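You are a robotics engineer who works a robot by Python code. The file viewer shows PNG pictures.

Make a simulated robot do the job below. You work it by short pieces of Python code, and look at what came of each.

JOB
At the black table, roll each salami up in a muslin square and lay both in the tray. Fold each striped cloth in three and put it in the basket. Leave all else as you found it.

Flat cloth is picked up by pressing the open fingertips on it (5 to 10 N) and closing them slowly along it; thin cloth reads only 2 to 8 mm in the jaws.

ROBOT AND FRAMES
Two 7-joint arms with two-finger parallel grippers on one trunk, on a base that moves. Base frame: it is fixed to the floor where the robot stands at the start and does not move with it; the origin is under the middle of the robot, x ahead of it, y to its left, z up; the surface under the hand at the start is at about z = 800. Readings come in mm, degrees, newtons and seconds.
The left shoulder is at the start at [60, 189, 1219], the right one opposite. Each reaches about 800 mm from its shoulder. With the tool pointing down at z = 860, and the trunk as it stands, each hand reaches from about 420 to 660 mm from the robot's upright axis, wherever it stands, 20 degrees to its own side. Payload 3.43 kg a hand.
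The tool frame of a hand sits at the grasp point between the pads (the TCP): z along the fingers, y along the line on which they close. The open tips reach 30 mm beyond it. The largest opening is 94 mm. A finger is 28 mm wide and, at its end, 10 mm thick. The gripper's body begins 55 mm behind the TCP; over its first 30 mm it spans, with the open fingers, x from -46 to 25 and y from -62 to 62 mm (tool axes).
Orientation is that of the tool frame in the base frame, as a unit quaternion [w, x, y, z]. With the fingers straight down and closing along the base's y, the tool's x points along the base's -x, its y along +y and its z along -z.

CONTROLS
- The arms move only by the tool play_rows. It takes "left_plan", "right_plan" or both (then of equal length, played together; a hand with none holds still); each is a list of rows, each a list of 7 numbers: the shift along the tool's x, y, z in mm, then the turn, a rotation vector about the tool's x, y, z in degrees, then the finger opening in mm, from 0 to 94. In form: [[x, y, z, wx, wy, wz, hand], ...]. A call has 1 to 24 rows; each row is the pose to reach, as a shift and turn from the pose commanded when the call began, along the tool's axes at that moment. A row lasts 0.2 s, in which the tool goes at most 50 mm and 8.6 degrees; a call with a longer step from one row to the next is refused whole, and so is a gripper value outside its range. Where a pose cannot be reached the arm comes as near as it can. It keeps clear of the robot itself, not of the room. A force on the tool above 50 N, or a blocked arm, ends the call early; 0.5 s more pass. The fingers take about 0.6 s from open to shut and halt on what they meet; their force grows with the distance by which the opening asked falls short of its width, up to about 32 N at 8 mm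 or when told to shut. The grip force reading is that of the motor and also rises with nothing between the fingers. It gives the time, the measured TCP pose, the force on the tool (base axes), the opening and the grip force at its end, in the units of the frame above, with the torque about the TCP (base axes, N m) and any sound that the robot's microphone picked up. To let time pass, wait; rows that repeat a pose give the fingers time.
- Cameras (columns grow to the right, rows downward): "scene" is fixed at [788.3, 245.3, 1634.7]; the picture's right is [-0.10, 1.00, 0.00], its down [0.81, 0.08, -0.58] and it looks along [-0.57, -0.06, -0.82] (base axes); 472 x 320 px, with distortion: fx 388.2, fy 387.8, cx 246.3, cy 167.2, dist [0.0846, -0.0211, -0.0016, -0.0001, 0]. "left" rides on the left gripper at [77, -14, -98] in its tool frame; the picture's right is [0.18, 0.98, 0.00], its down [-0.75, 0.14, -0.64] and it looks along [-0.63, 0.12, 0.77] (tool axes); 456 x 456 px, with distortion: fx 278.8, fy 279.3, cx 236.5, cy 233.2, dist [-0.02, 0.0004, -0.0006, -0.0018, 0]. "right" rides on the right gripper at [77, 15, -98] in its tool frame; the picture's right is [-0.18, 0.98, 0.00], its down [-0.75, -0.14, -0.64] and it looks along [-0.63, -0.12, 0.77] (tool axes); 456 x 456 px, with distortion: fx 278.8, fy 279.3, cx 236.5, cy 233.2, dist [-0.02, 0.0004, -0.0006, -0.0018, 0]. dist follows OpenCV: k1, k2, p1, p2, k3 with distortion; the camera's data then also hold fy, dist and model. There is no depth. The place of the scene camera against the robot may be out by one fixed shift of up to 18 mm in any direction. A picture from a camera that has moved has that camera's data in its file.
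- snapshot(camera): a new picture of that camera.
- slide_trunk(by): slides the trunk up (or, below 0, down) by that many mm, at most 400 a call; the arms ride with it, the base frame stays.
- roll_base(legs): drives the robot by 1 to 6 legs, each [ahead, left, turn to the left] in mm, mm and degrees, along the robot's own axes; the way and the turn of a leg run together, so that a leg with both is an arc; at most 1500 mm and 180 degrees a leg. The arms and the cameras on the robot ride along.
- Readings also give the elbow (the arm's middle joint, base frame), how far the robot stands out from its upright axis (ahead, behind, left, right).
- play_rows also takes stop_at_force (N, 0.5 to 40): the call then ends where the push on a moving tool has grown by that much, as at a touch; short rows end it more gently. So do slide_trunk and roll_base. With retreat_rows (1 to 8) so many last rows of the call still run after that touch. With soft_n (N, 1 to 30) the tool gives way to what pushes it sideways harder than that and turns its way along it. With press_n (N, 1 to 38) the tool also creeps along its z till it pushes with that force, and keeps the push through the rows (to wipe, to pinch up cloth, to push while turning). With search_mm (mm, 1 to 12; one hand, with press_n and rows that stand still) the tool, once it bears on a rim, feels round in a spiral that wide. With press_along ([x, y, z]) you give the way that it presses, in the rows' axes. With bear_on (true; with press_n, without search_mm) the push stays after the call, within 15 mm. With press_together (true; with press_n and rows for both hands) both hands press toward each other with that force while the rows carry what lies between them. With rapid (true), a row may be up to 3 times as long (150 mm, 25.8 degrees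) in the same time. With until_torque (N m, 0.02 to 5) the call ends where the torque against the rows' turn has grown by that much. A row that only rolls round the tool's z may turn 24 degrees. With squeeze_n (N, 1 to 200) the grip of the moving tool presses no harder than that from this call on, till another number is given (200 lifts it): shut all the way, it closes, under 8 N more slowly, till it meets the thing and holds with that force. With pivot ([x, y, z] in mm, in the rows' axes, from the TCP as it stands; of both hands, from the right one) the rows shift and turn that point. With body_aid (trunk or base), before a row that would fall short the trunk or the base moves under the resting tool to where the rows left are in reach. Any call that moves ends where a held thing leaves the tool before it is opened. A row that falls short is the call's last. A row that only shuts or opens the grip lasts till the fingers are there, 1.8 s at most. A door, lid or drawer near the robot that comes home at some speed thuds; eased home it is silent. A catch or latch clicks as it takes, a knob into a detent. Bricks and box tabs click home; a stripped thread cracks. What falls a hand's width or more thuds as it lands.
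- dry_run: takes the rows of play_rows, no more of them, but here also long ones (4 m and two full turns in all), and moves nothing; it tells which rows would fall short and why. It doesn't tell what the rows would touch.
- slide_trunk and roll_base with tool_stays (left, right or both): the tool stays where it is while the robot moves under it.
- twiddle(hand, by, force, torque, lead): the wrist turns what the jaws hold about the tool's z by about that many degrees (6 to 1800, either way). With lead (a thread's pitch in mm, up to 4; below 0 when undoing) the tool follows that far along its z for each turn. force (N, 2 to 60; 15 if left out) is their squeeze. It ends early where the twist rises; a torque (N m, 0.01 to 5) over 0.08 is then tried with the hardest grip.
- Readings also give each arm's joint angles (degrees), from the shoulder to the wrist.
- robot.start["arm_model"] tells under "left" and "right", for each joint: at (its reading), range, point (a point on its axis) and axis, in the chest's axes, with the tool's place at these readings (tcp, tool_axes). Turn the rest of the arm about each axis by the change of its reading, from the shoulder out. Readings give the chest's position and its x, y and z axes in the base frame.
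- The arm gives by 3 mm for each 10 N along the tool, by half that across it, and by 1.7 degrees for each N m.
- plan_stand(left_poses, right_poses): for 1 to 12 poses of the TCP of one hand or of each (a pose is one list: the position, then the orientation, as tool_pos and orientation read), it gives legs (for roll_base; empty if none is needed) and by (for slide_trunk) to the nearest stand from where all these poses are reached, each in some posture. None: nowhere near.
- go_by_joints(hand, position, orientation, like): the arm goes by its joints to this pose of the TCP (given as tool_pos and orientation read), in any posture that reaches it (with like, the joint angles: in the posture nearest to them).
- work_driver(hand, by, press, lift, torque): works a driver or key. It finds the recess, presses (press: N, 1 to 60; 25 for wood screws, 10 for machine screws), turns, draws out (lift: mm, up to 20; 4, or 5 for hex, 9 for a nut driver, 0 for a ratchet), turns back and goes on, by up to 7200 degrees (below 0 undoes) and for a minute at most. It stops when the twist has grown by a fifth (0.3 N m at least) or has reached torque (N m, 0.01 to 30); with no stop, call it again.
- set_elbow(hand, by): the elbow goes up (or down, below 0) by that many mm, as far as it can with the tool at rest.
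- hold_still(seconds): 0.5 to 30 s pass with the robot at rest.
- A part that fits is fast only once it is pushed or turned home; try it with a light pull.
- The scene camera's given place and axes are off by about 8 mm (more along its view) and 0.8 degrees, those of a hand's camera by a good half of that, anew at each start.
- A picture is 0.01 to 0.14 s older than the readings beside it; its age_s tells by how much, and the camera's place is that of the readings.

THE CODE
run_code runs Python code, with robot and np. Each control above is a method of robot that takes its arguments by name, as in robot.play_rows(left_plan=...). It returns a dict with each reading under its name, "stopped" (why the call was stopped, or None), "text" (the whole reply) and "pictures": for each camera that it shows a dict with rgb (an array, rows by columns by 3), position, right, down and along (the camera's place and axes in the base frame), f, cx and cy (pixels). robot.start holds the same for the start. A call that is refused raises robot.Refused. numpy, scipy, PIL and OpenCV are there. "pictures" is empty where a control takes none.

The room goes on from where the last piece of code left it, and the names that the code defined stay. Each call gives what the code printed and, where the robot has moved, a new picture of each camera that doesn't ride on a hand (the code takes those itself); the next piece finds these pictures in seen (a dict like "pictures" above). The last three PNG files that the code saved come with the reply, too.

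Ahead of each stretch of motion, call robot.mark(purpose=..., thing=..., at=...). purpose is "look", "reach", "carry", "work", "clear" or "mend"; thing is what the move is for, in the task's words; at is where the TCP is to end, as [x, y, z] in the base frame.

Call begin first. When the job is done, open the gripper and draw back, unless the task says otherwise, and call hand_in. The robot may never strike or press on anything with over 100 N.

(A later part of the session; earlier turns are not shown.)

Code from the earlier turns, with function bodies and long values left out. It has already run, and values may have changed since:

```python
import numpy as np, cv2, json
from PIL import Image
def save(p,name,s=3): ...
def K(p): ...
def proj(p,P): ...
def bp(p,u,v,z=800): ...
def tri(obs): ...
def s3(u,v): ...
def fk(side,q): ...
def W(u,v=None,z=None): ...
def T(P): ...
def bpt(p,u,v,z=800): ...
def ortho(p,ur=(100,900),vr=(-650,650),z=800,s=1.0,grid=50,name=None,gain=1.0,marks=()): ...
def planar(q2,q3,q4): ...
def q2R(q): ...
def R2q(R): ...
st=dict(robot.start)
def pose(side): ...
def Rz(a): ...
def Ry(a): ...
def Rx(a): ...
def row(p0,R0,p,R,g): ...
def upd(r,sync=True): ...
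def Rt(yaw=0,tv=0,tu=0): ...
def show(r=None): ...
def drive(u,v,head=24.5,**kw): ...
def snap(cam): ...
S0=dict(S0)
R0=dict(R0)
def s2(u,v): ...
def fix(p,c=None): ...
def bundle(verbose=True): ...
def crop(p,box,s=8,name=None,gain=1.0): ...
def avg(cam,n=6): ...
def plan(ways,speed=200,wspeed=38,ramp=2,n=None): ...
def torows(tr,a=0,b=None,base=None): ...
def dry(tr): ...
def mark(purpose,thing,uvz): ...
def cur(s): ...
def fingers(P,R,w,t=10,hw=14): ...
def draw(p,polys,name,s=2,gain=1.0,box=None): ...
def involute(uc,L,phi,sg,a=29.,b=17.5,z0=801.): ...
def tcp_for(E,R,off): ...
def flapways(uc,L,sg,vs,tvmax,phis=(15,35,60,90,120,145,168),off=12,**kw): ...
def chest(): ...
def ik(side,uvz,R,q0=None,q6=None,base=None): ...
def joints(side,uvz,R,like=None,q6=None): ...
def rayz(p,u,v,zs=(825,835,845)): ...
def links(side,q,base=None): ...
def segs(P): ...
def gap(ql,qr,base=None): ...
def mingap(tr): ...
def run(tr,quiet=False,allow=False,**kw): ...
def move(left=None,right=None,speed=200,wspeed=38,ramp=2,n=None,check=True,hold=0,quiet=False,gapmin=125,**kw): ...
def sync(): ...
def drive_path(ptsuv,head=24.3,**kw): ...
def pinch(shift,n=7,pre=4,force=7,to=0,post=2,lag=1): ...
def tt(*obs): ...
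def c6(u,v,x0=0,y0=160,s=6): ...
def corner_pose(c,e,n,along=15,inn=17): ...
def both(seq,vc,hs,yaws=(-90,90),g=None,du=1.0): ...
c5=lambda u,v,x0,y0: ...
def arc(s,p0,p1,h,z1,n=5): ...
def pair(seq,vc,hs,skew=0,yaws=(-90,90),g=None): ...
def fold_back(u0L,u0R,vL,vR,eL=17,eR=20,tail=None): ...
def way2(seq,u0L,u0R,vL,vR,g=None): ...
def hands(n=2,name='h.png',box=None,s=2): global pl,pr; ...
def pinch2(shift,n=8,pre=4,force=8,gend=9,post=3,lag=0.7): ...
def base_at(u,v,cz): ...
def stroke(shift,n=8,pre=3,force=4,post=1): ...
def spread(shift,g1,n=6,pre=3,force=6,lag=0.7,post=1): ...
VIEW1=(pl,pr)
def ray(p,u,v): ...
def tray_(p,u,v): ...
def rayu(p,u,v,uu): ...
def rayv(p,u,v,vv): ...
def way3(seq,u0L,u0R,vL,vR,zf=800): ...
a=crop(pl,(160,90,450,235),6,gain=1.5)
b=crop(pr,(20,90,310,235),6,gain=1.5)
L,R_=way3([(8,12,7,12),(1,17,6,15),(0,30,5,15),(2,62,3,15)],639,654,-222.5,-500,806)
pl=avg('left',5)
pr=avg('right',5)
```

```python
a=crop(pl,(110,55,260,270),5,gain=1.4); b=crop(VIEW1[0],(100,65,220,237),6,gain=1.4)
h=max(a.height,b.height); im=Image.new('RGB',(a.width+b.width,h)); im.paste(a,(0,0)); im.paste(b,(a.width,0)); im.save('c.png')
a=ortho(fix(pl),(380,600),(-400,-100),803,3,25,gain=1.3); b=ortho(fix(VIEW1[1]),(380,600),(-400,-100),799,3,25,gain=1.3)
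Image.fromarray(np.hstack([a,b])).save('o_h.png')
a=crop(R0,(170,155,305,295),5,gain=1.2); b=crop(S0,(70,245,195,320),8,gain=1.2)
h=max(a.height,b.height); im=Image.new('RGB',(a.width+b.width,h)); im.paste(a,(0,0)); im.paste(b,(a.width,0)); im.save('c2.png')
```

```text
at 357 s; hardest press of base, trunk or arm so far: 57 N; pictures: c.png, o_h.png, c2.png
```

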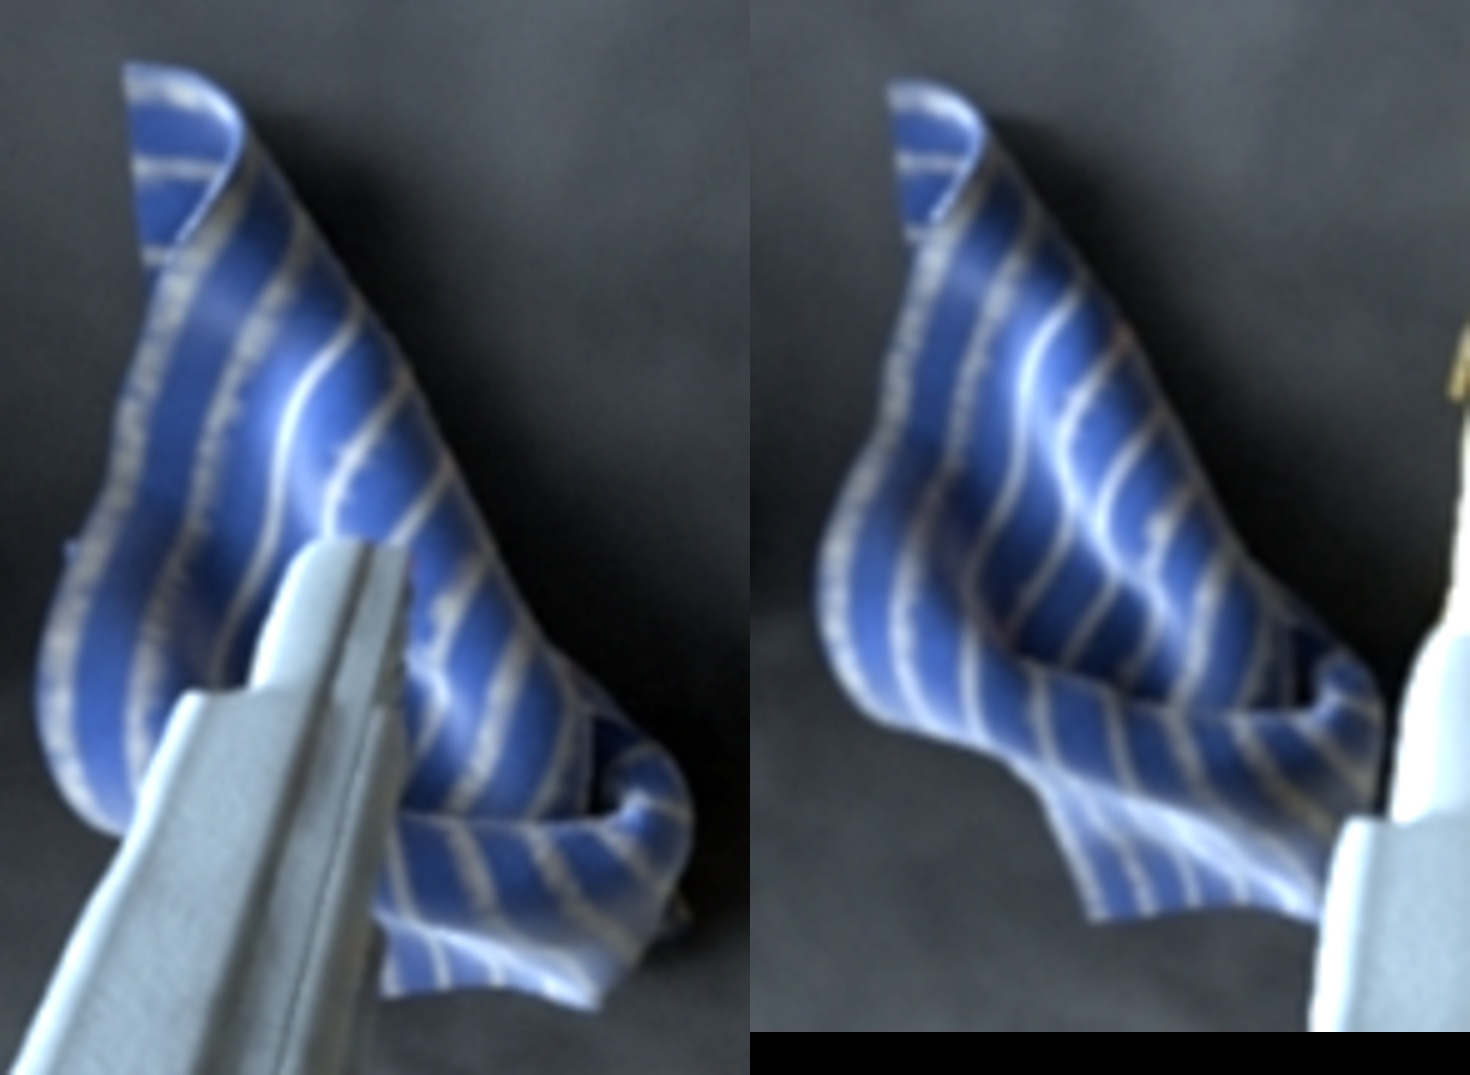

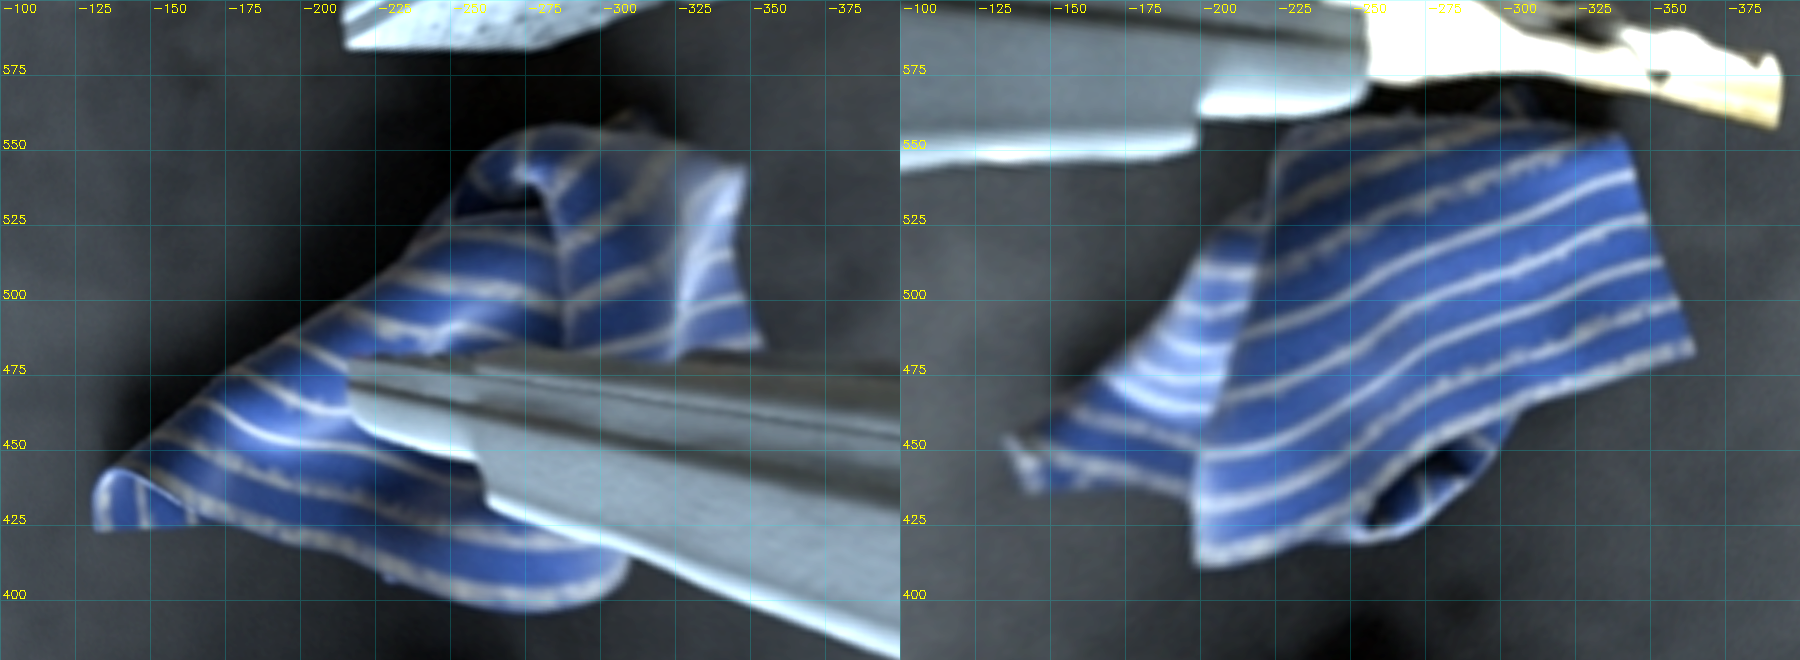

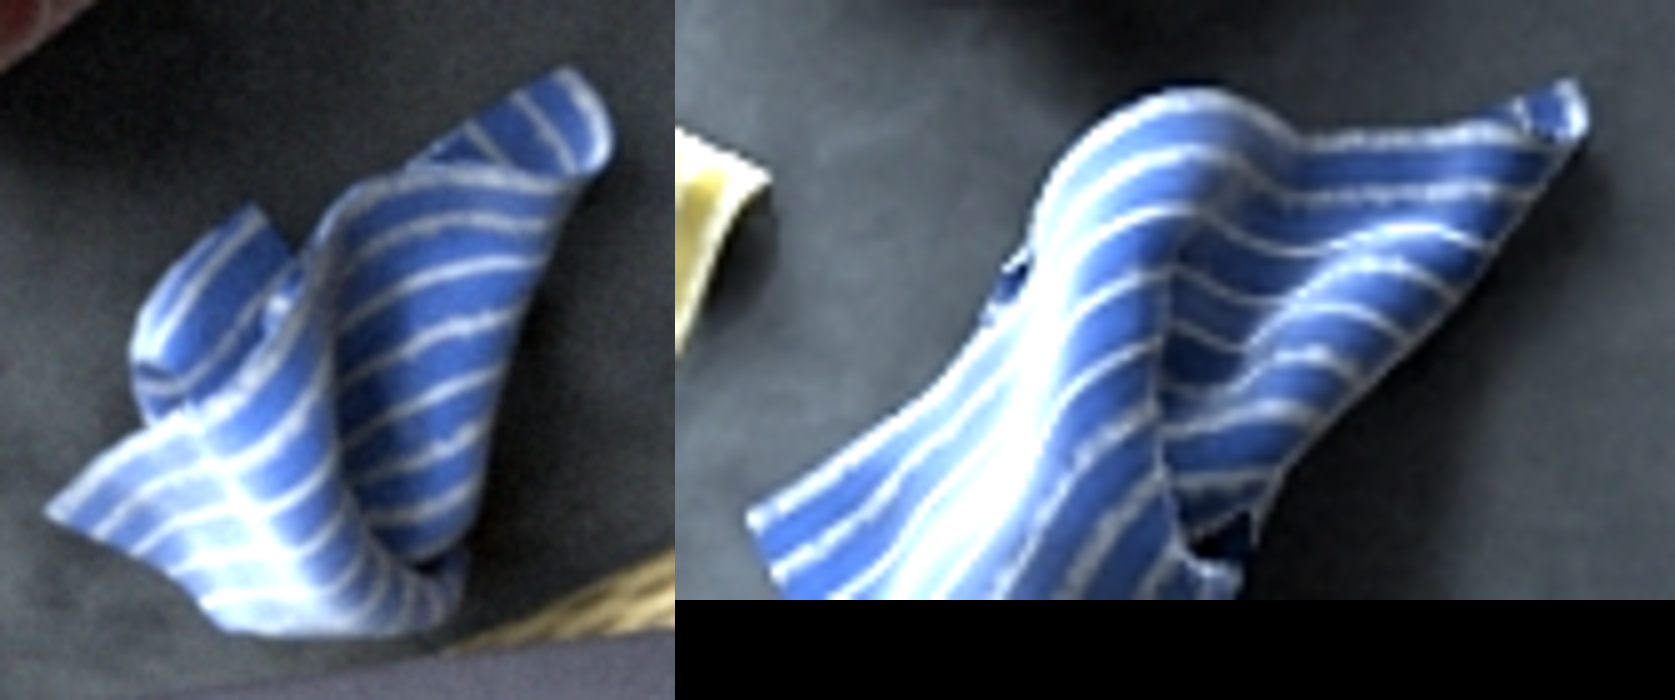

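```python
e=np.array([-0.287,0.958]); n_=np.array([0.958,0.287]); B1=np.array([481,-365.])
pR=B1+e*27+n_*12; print(pR, pR+e*18)
for b in((131,-287),(60,-260),(20,-240)):
    bs=base_at(*b,1304)
    ql,el=ik('left',(442,-137,833),Rt(-90),st['left_joint angles'],base=bs); qr,er=ik('right',(*(pR+e*18),829),Rt(17),st['right_joint angles'],base=bs)
    print(b,np.round(ql),round(el,1),np.round(qr),round(er,1),gap(ql,qr,bs))
    ql,el=ik('left',(442,-137,1170),Rt(-90),ql,base=bs); qr,er=ik('right',(450,-380,1166),Rt(0),qr,base=bs)
    print('  hang',np.round(ql),round(el,1),np.round(qr),round(er,1),gap(ql,qr,bs))
```

```text
[ 484.747 -335.69 ] [ 479.581 -318.446]
(131, -287) [-10.  45.  74.  64.  -1.  -3. -79.] 0.0 [-28.  75.  16.  93.   2.  -4.  10.] 0.0 (np.float64(177.9), array([ 452., -139., 1222.]), array([ 492., -312., 1217.]))
  hang [-10. -17.  48. 112.   0.  36. -81.] 0.0 [-20.  15.   3. 136.  -0.  26.  20.] 0.0 (np.float64(243.2), array([ 442., -137., 1170.]), array([ 450., -380., 1166.]))
(60, -260) [-12.  53.  62.  57.   1.   8. -79.] 0.0 [-19.  80.   9.  85.  -1.   6.   4.] 0.0 (np.float64(185.3), array([ 442., -137.,  833.]), array([ 480., -318.,  829.]))
  hang [-12.  -3.  47.  95.   0.  41. -78.] 0.0 [-11.  24.  -1. 124.  -0.  32.  12.] 0.0 (np.float64(243.2), array([ 442., -137., 1170.]), array([ 450., -380., 1166.]))
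(20, -240) [-14.  59.  54.  51.   0.  15. -77.] 0.0 [-15.  84.   5.  79.  -0.  13.  -1.] 0.0 (np.float64(185.3), array([ 442., -137.,  833.]), array([ 480., -318.,  829.]))
  hang [-14.   5.  43.  86.   0.  45. -76.] 0.0 [ -7.  30.  -4. 117.  -0.  36.   7.] 0.0 (np.float64(243.2), array([ 442., -137., 1170.]), array([ 450., -380., 1166.]))
at 357 s; hardest press of base, trunk or arm so far: 57 N; pictures: none, as the robot has not moved
```

```python
mark('reach','blue striped cloth',(446,-137,885))
r=drive(62,-258,head=24.2)
r=move(left=[((446,-134,890),Rt(-90),34)],right=[((484,-338,890),Rt(17),38)],speed=130)
hands(3)
a=ortho(fix(pl),(390,530),(-220,-90),803,5,10,gain=1.2); b=ortho(fix(pr),(420,560),(-400,-270),799,5,10,gain=1.2)
Image.fromarray(np.hstack([a,b])).save('o_h.png'); print(T(pl['position']),T(pr['position']))
```

```text
left uvz [ 451.7 -122.3  990.2] z-axis [-0. -0. -1.] F [ 0.4 -0.2  0.1] w 42.2 gf 0.1 q [-10  19  64  78   0  20 -81]
right uvz [ 455.  -391.8  987.2] z-axis [ 0. -0. -1.] F [-0.7  0.5 -0.5] w 41.5 gf 0.1 q [ -9  49  11 115  -2   6 -80]
base [  63. -254.] 24.1 chest z 1304.4 t 358.8
   hardest press of base, trunk or arm so far : 57 N
   stops so far : 2
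left uvz [ 446.4 -134.   889.9] z-axis [-0.01 -0.   -1.  ] F [-0.4 -0.2  0.2] w 33.2 gf 0.1 q [-12  39  65  65   1  11 -79]
right uvz [ 484.  -338.5  889.6] z-axis [-0.  0. -1.] F [-1.3  0.3 -0.4] w 38.4 gf 0.0 q [-16  69  10  95   0   6  -1]
base [  63. -254.] 24.1 chest z 1304.4 t 362.3
   left joints allow a turn about the tool's z of : [90.0, -250.0]
   right joints allow a turn about the tool's z of : [180.0, -170.0]
   hardest press of base, trunk or arm so far : 57 N
   stops so far : 2
[432.10462873 -56.43154997 987.9       ] [ 406.40875096 -347.22008459  987.3       ]
at 362 s; hardest press of base, trunk or arm so far: 57 N; pictures: scene, h.png, o_h.png
```

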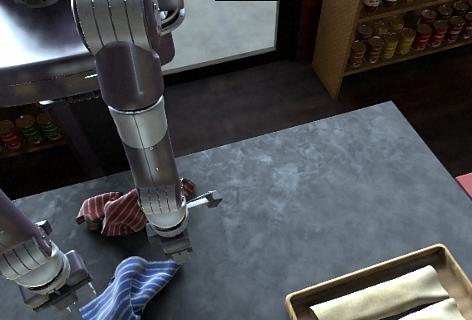

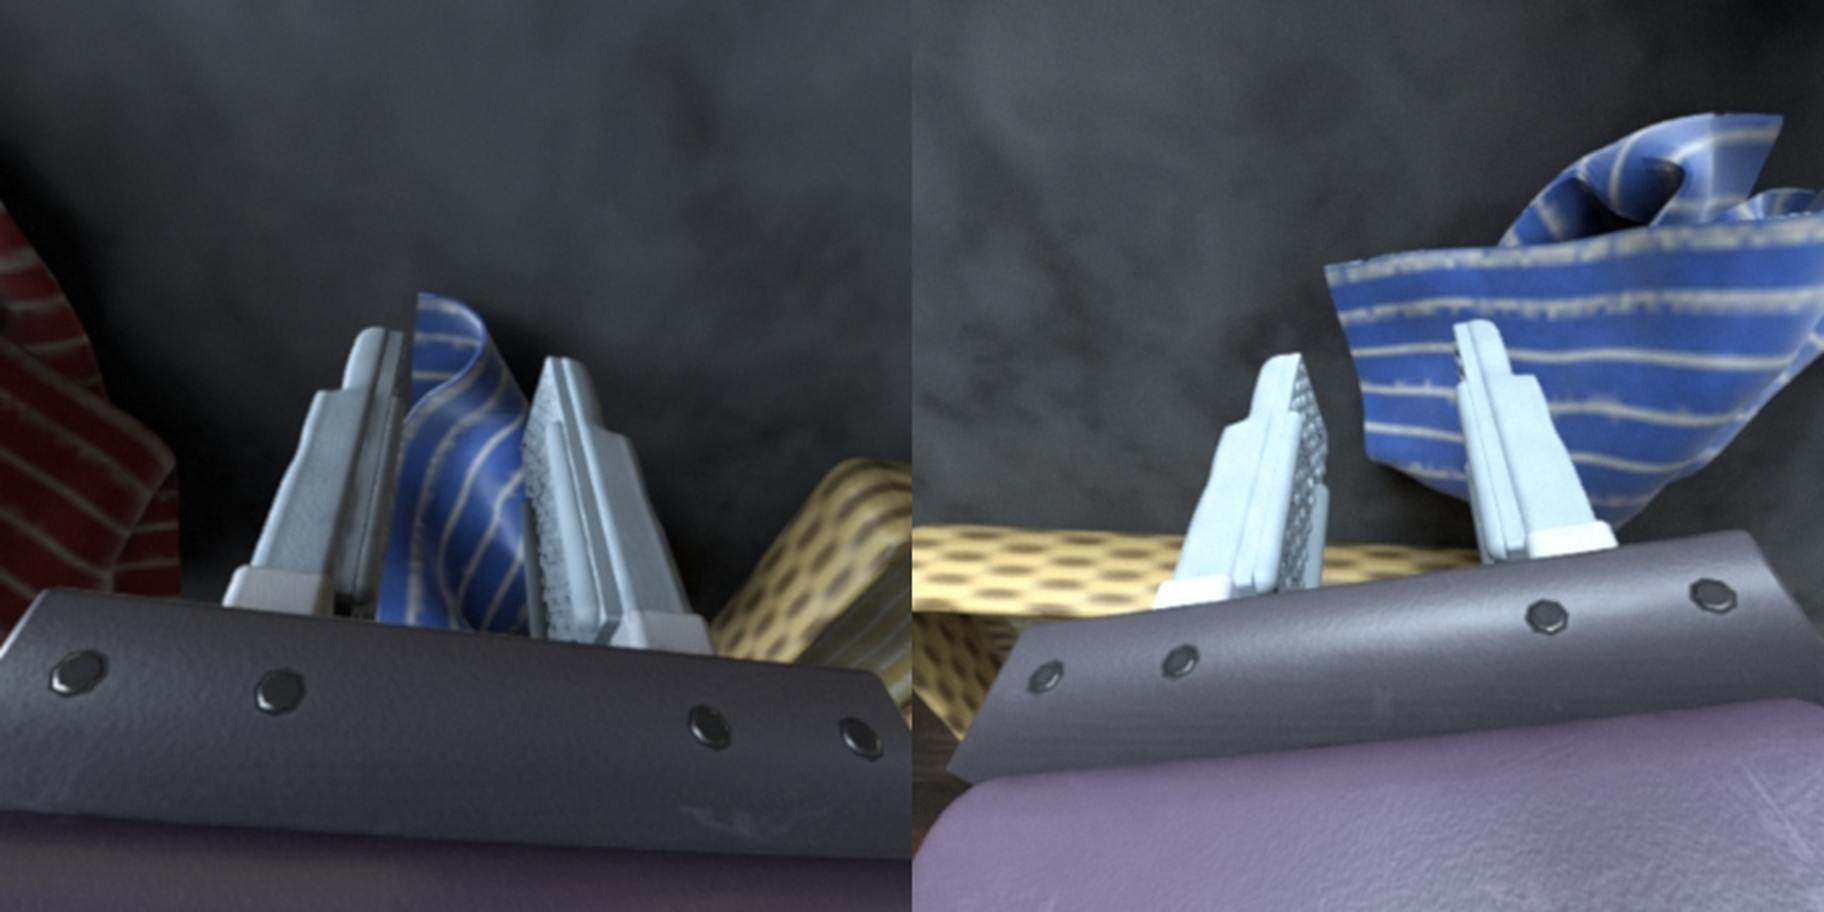

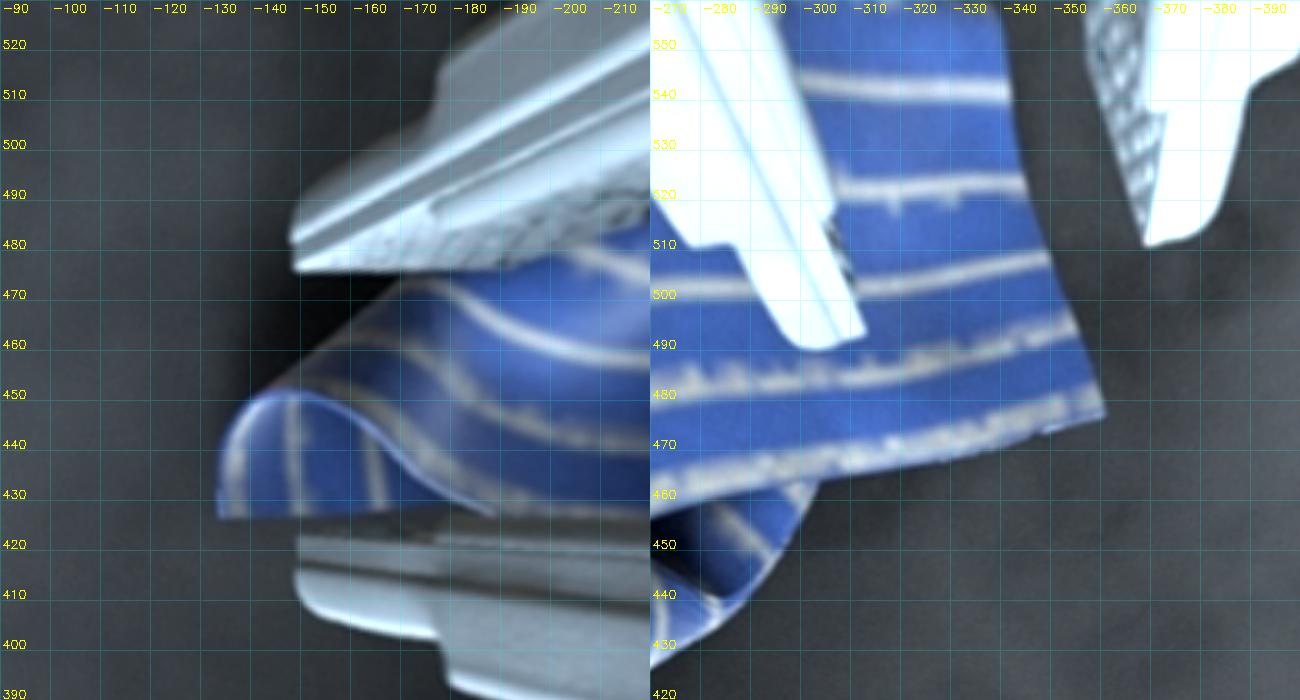

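```python
mark('reach','blue striped cloth',(452,-140,835))
r=move(left=[((452.5,-139,855),Rt(-90),35),((452.5,-140,836),Rt(-90),35)],right=[((482.5,-333,852),Rt(13),39),((482.3,-332,832),Rt(13),39)],speed=80,quiet=True)
p1=(snap('left'),snap('right'))
r=pinch2({'left':(-4,0,0),'right':(-3.6,16,0)},n=8,pre=3,force=7,post=3)
hands(2,box=(130,100,330,260),s=4)
Image.fromarray(np.hstack([np.asarray(crop(p,(130,100,330,260),4)) for p in p1])).save('h0.png')
```

```text
gap 178.6
left uvz [ 449.8 -140.4  832.4] z-axis [ 0. -0. -1.] F [ 0.2 -0.2  7.2] w 2.5 gf 10.1 q [-13  54  62  55   2   9 -80]
right uvz [ 479.6 -317.6  830.2] z-axis [-0.    0.01 -1.  ] F [-0.7 -1.3  9.2] w 2.5 gf 11.1 q [-19  80   9  85   2   6   4]
base [  63. -254.] 24.1 chest z 1304.5 t 367.6
   left_mean force : [0.26, -0.35, 6.84]
   right_mean force : [0.02, -0.94, 6.79]
   left joints allow a turn about the tool's z of : [90.0, -250.0]
   right joints allow a turn about the tool's z of : [170.0, -180.0]
   hardest press of base, trunk or arm so far : 57 N
   stops so far : 2
at 368 s; hardest press of base, trunk or arm so far: 57 N; pictures: scene, h.png, h0.png
```

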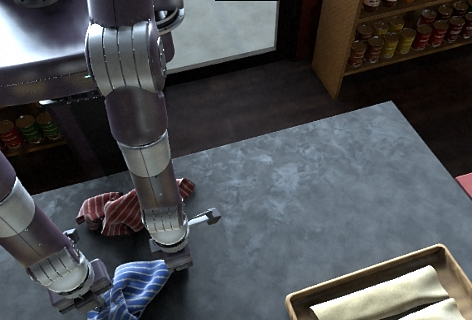

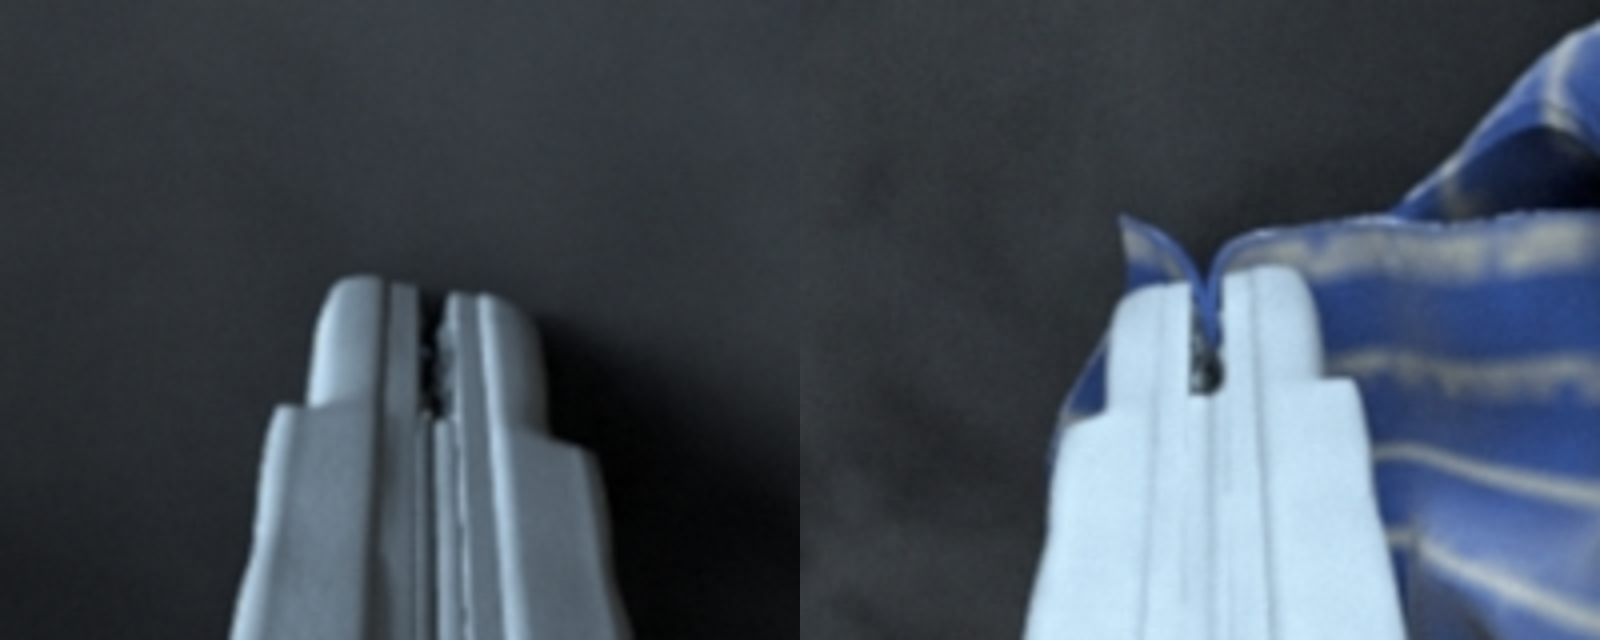

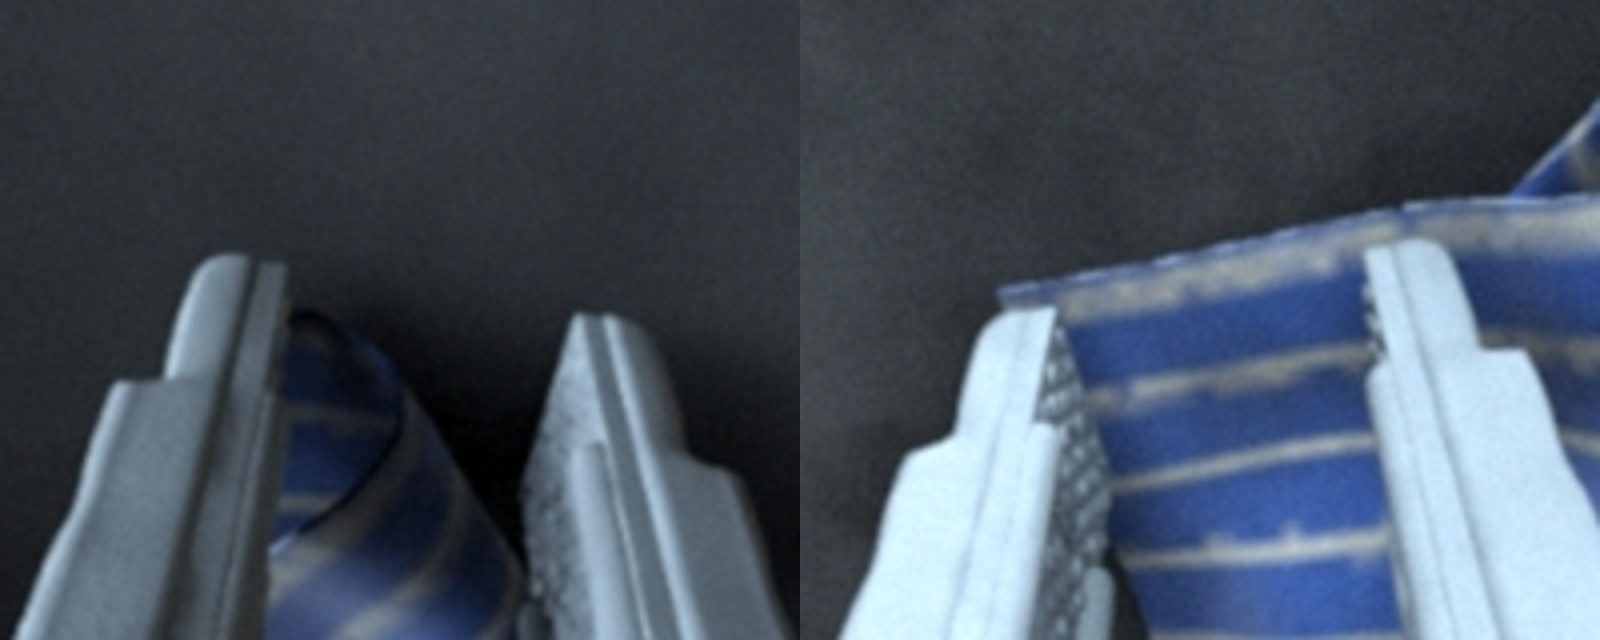

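```python
mark('work','blue striped cloth',(450,-118,1170))
L=[((450,-138,880),None,None),((450,-126,1000),None,None),((450,-118,1172),None,None)]
R_=[((478,-320,876),Rt(11),None),((464,-328,996),Rt(5),None),((455,-332,1168),Rt(0),None)]
r=move(left=L,right=R_,speed=170,hold=2)
hands(2)
ps=avg('scene',2); crop(ps,(0,100,260,320),4,'c.png')
```

```text
left uvz [ 449.2 -119.8 1171.1] z-axis [-0.  0. -1.] F [-0.3  0.5  0.4] w 2.5 gf 9.4 q [-10  -5  49  93   0  43 -80]
right uvz [ 453.2 -330.2 1168. ] z-axis [ 0.01 -0.01 -1.  ] F [-0.7  0.7 -0.7] w 2.5 gf 11.0 q [-19  24   2 119  -1  34  19]
base [  63. -254.] 24.1 chest z 1304.4 t 371.0
   left_mean force : [-0.45, 0.01, 0.37]
   right_mean force : [-0.91, 0.21, -0.41]
   left joints allow a turn about the tool's z of : [90.0, -250.0]
   right joints allow a turn about the tool's z of : [150.0, -190.0]
   hardest press of base, trunk or arm so far : 57 N
   stops so far : 2
at 373 s; hardest press of base, trunk or arm so far: 57 N; pictures: scene, h.png, c.png
```

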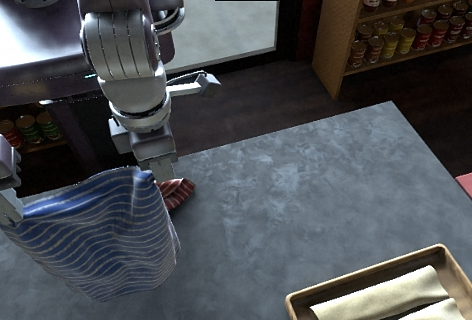

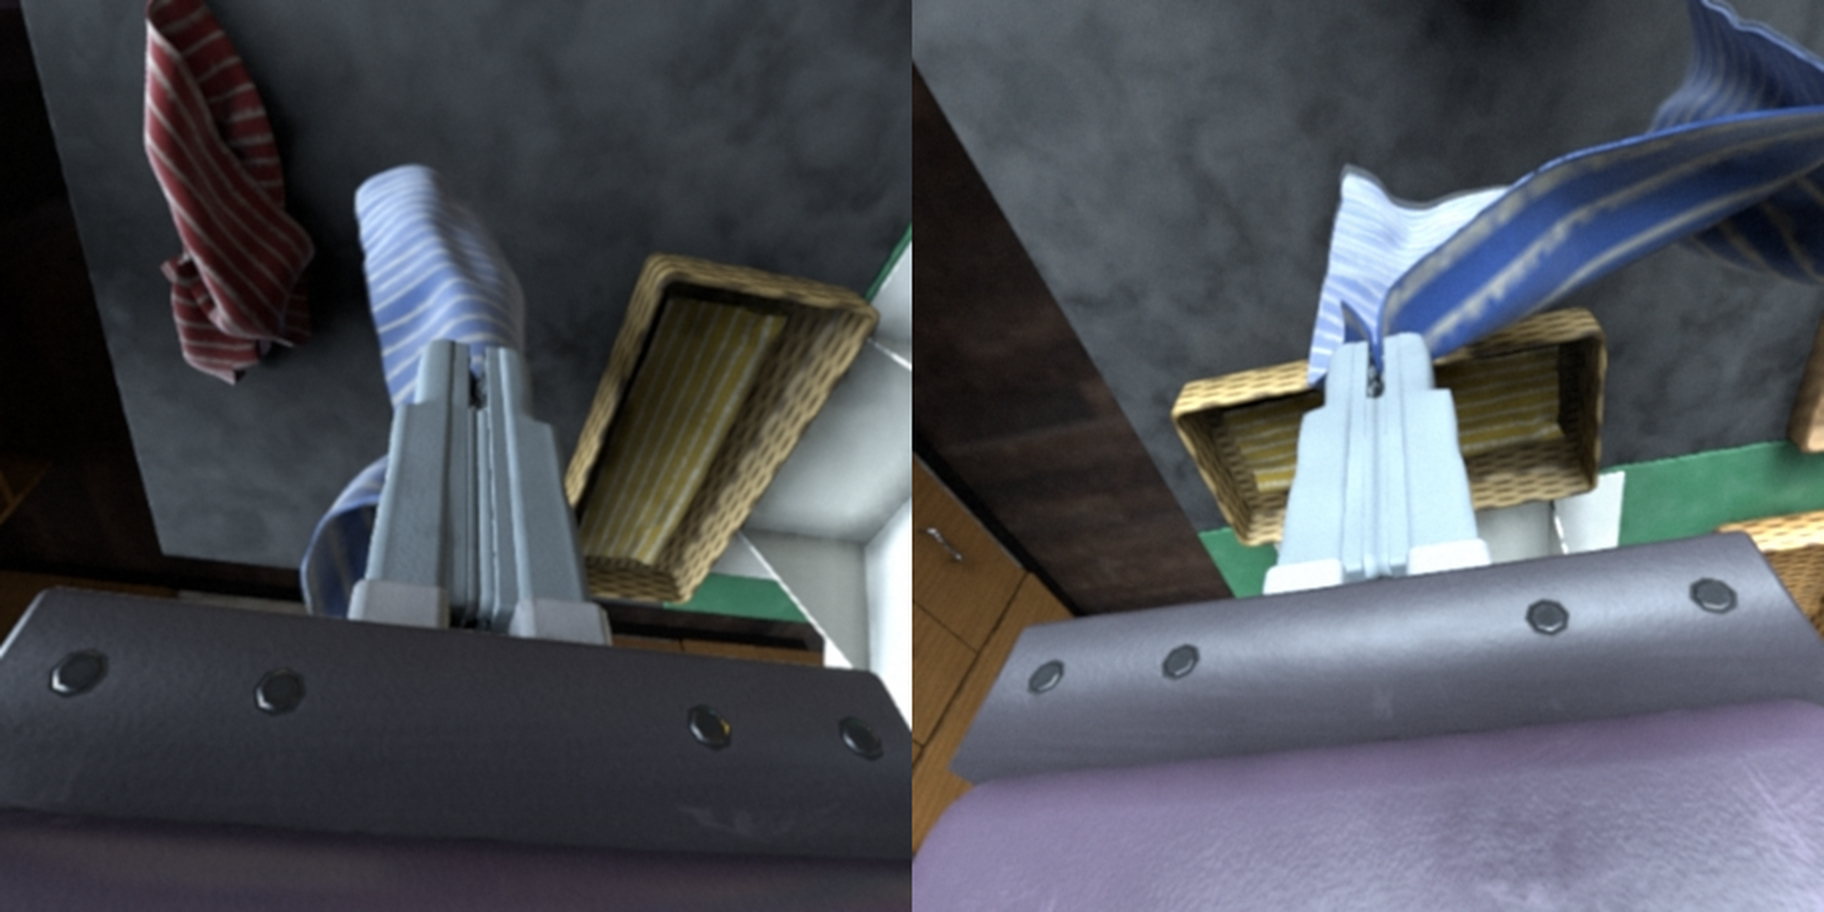

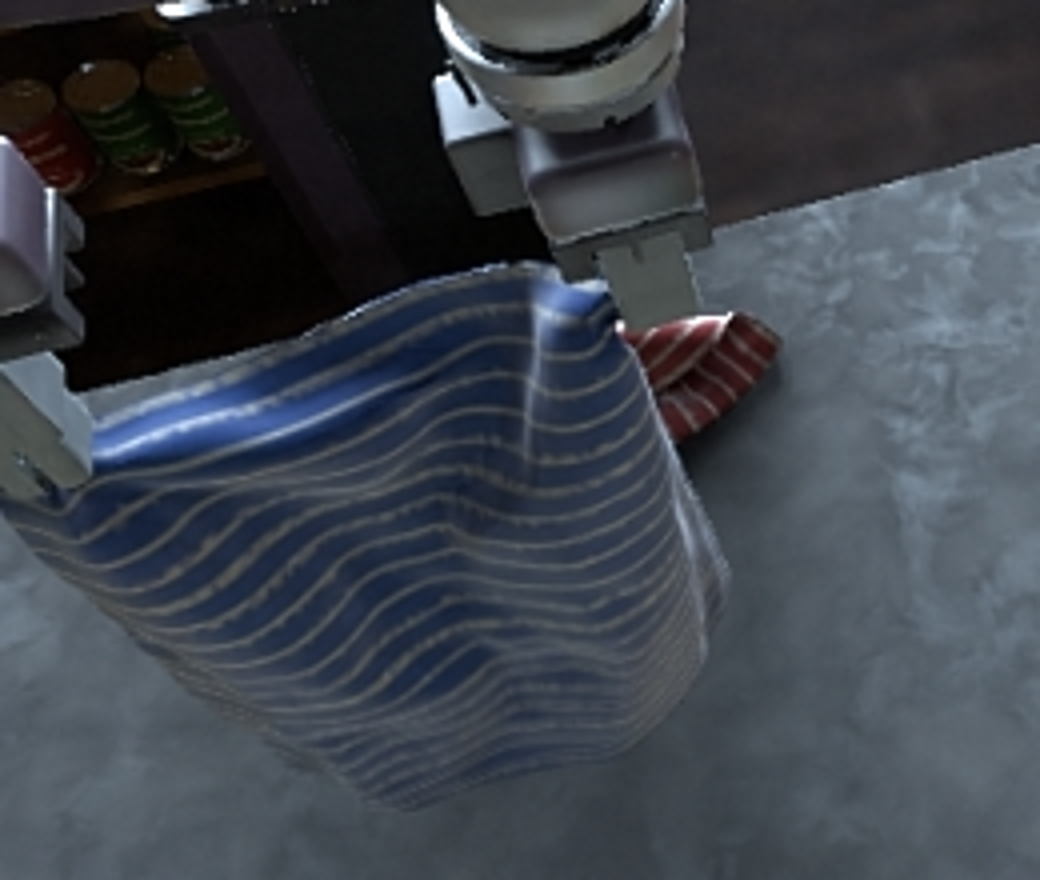

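```python
mark('work','blue striped cloth',(452,-108,1172))
r=move(left=[((452,-112,1172),Rt(-160),None)],right=[((455,-336,1168),Rt(35),None)],speed=60,quiet=True)
r=move(left=[((452,-92,1172),None,None)],right=[((455,-356,1168),None,None)],speed=18,ramp=0,stop_at_force=1.2)
print(r['stopped']); sync()
hands(2)
ps=avg('scene',2); crop(ps,(0,100,260,320),4,'c.png')
```

```text
STOPPED: stopped in row 3 (right hand): the force on the tool changed by as much as was asked; the commanded pose now lies on the row's line, as far along as the tool got
left uvz [ 451.9 -107.9 1171.6] z-axis [-0.  0. -1.] F [-0.2 -0.8  0.1] w 2.5 gf 9.6 q [  -8   -4   48   94    0   42 -152]
right uvz [ 454.3 -338.4 1168.3] z-axis [-0. -0. -1.] F [-0.7  1.6  0. ] w 2.5 gf 11.4 q [-18  23   3 119   0  35 -17]
base [  63. -254.] 24.1 chest z 1304.4 t 378.1
   left joints allow a turn about the tool's z of : [20.0, -320.0]
   right joints allow a turn about the tool's z of : [190.0, -150.0]
   hardest press of base, trunk or arm so far : 57 N
   stops so far : 2
   stopped in row 3 (right hand) : the force on the tool changed by as much as was asked; the commanded pose now lies on the row's line, as far along as the tool got
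stopped in row 3 (right hand): the force on the tool changed by as much as was asked; the commanded pose now lies on the row's line, as far along as the tool got
at 380 s; hardest press of base, trunk or arm so far: 57 N; pictures: scene, h.png, c.png
```

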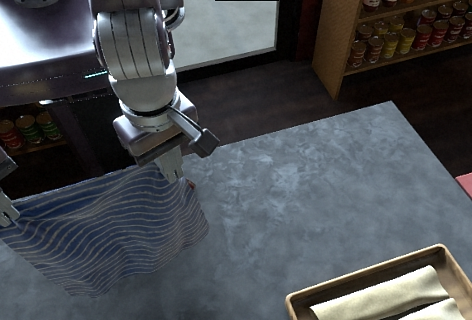

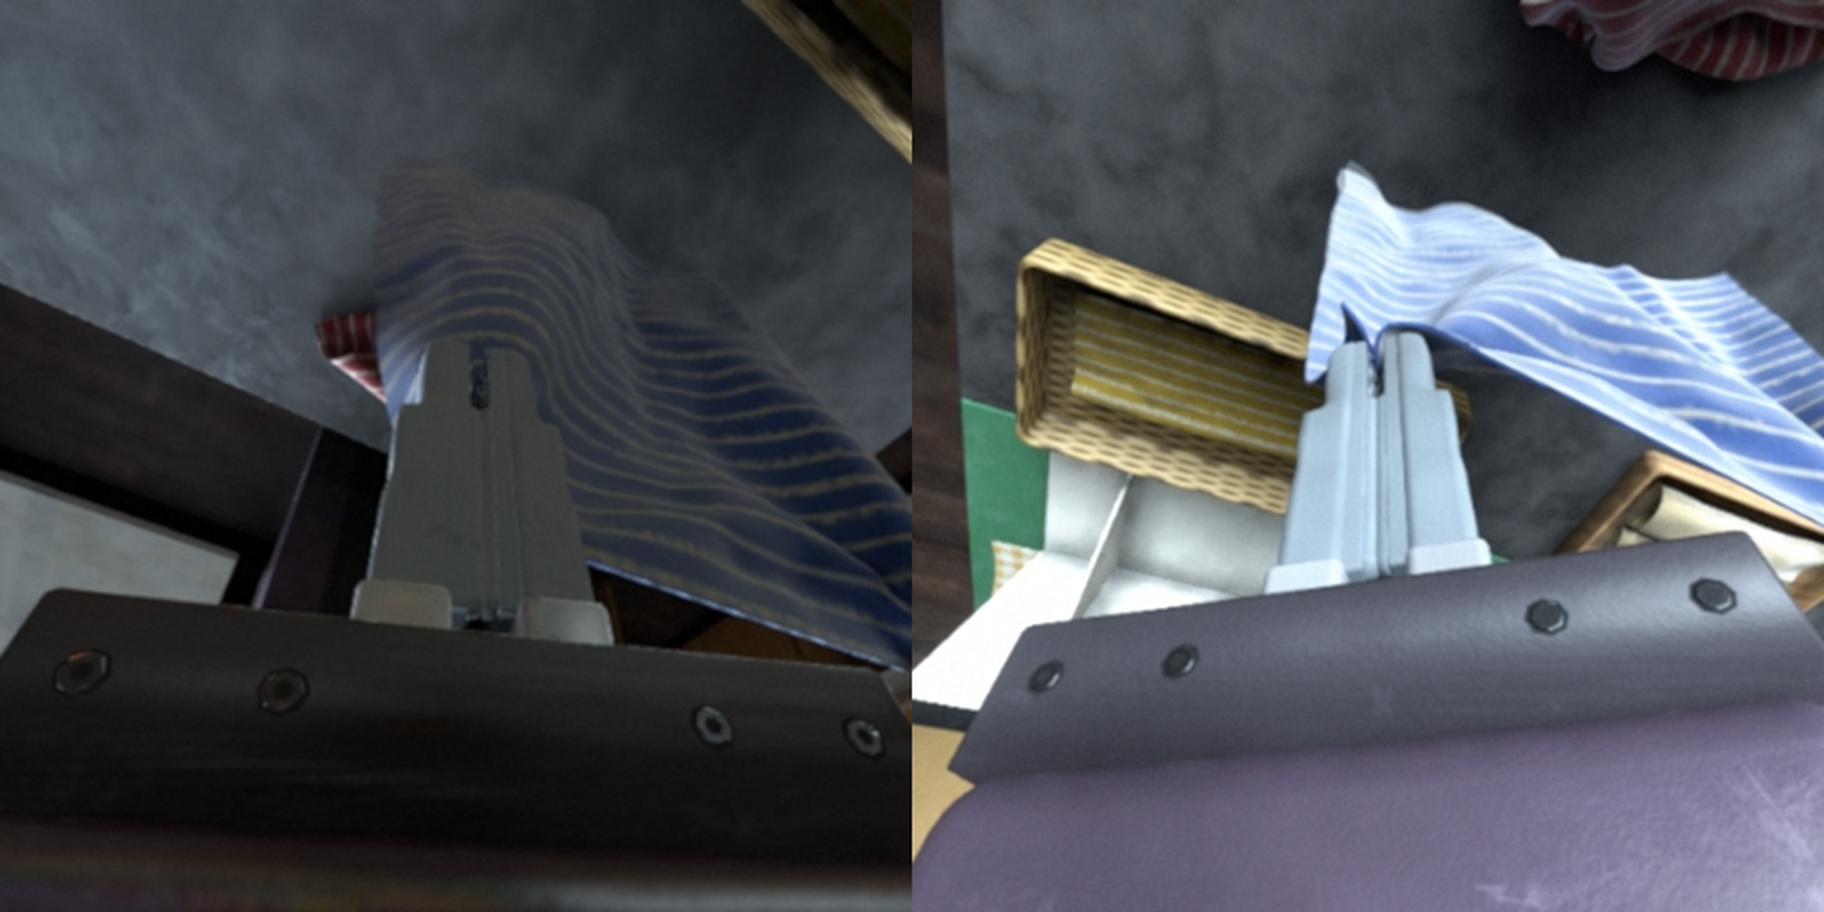

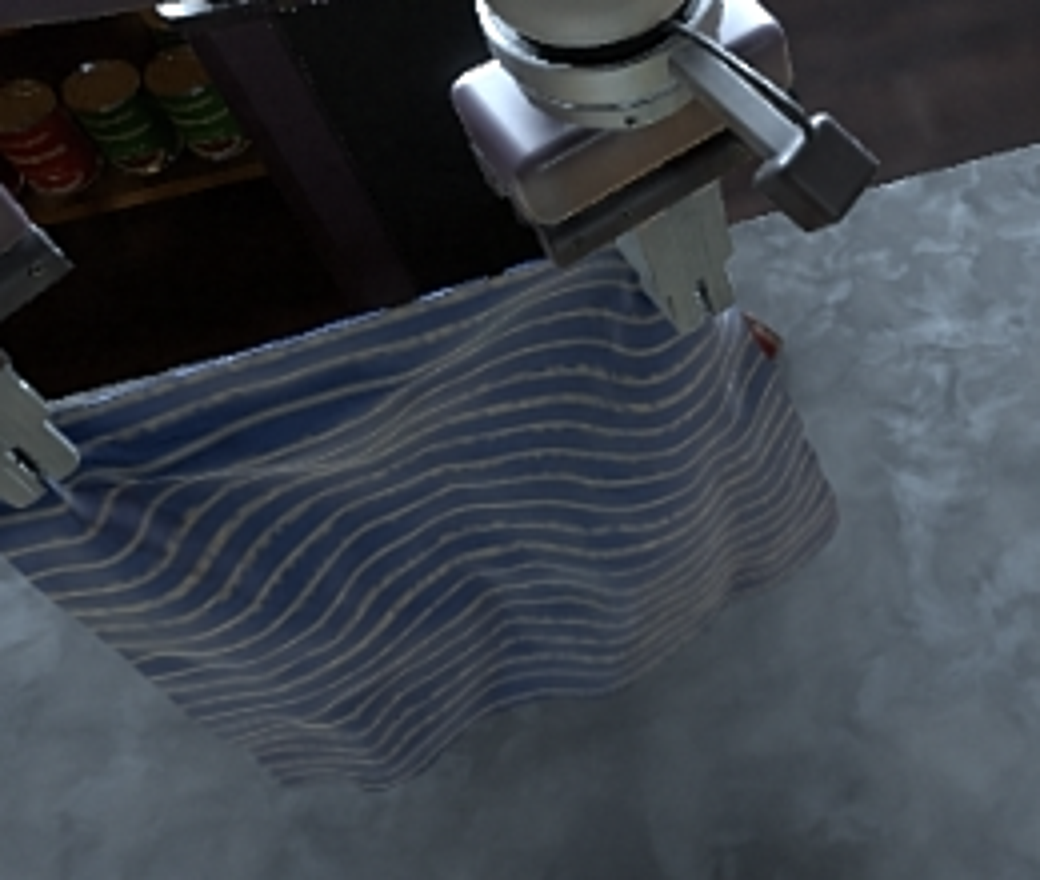

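```python
mark('carry','blue striped cloth',(325,240,1171))
r=drive(-62,95,head=24.2)
print(cur('left'),cur('right'))
vL=cur('left')[1]; vR=cur('right')[1]; d=vL-vR; vc=(vL+vR)/2
def way4(seq,vL,vR,yL,yR):
    out=[]
    for du,v,yw,dz in((-2,vL,yL,2),(2,vR,yR,-2)):
        w=[]
        for x in seq:
            R=Rt(yw,-x[2]); tip=np.array([du+x[0],v,x[1]+dz]); w.append((tuple(tip-30*T(R[:,2])),R,x[3] if len(x)>3 else None))
        out.append(w)
    return out
seq=[(262,1135,0),(228,1118,0),(240,1095,0),(300,1040,0),(400,940,0),(480,860,4),(528,812,8)]
L,R_=way4(seq,vc+114.5,vc-114.5,-160,35)
tr=plan({'left':L,'right':R_},150); print(dry(tr)); g,q=mingap(tr); print(g,q)
ps=avg('scene',2); crop(ps,(150,0,400,240),4,'c.png')
```

```text
left uvz [ 324.2  246.9 1171.5] z-axis [-0.  0. -1.] F [-0.3 -0.7 -0.5] w 2.5 gf 9.0 q [  -8   -4   48   94    0   42 -152]
right uvz [ 327.2   17.2 1167.7] z-axis [ 0.   -0.01 -1.  ] F [-0.8  1.8 -0.1] w 2.5 gf 11.3 q [-18  23   3 119  -1  34 -17]
base [-65.  98.] 24.3 chest z 1304.4 t 383.0
   hardest press of base, trunk or arm so far : 57 N
   stops so far : 2
[ 324.23987684  246.86211185 1171.5       ] [ 327.18633158   17.20913798 1167.7       ]
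every row is in reach
[228.4 229.1 229.1 229.1 229.1 229.1 229.1 229.1 229.1 229.1 229.1] {'left': array([  -4.89092847,   86.47765564,   22.19395016,   31.08248321,
         -1.15743948,   32.2603451 , -154.37654797]), 'right': array([-11.97223632,  99.97325574,  -4.68983775,  44.78929581,
        -3.22903337,  32.1264528 , -20.19721793])}
at 384 s; hardest press of base, trunk or arm so far: 57 N; pictures: scene, c.png
```

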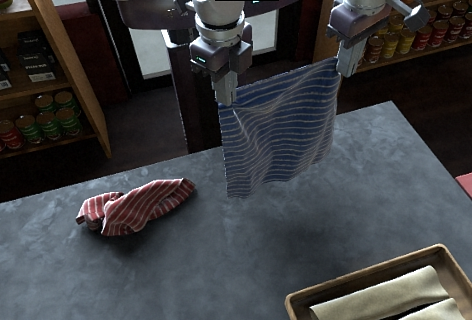

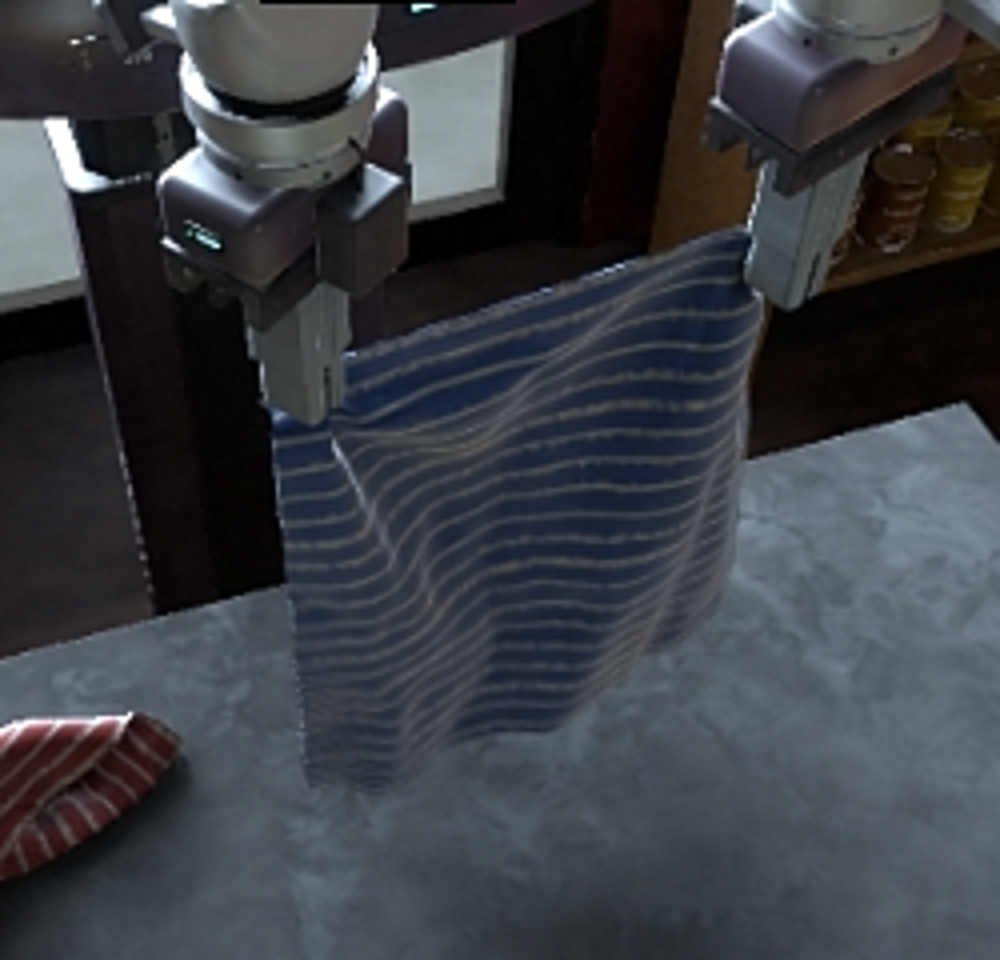

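```python
seq=[(255,1130,0),(218,1110,0),(232,1088,0),(292,1046,0),(400,952,0),(482,872,4),(530,812,8)]
L,R_=way4(seq,vc+114.5,vc-114.5,-160,35)
mark('work','blue striped cloth',L[-1][0])
r=move(left=L,right=R_,speed=150)
ps=avg('scene',3); crop(ps,(170,90,400,300),5,'c.png')
ortho(fix(ps),(160,600),(-80,340),802,2.2,25,'o_scene.png')
hands(2)
```

```text
left uvz [523.8 245.4 843.3] z-axis [ 0.13  0.   -0.99] F [-0.6  0.1  0.1] w 2.5 gf 8.9 q [  -5   89   12   41   -1   30 -154]
right uvz [528.8  17.5 839.7] z-axis [ 0.13  0.   -0.99] F [-0.7  1.4  0.1] w 2.5 gf 10.8 q [-12  97   2  40  -3  34 -21]
base [-65.  98.] 24.3 chest z 1304.2 t 389.7
   left joints allow a turn about the tool's z of : [10.0, -320.0]
   right joints allow a turn about the tool's z of : [190.0, -150.0]
   hardest press of base, trunk or arm so far : 57 N
   stops so far : 2
at 390 s; hardest press of base, trunk or arm so far: 57 N; pictures: scene, c.png, o_scene.png, h.png
```

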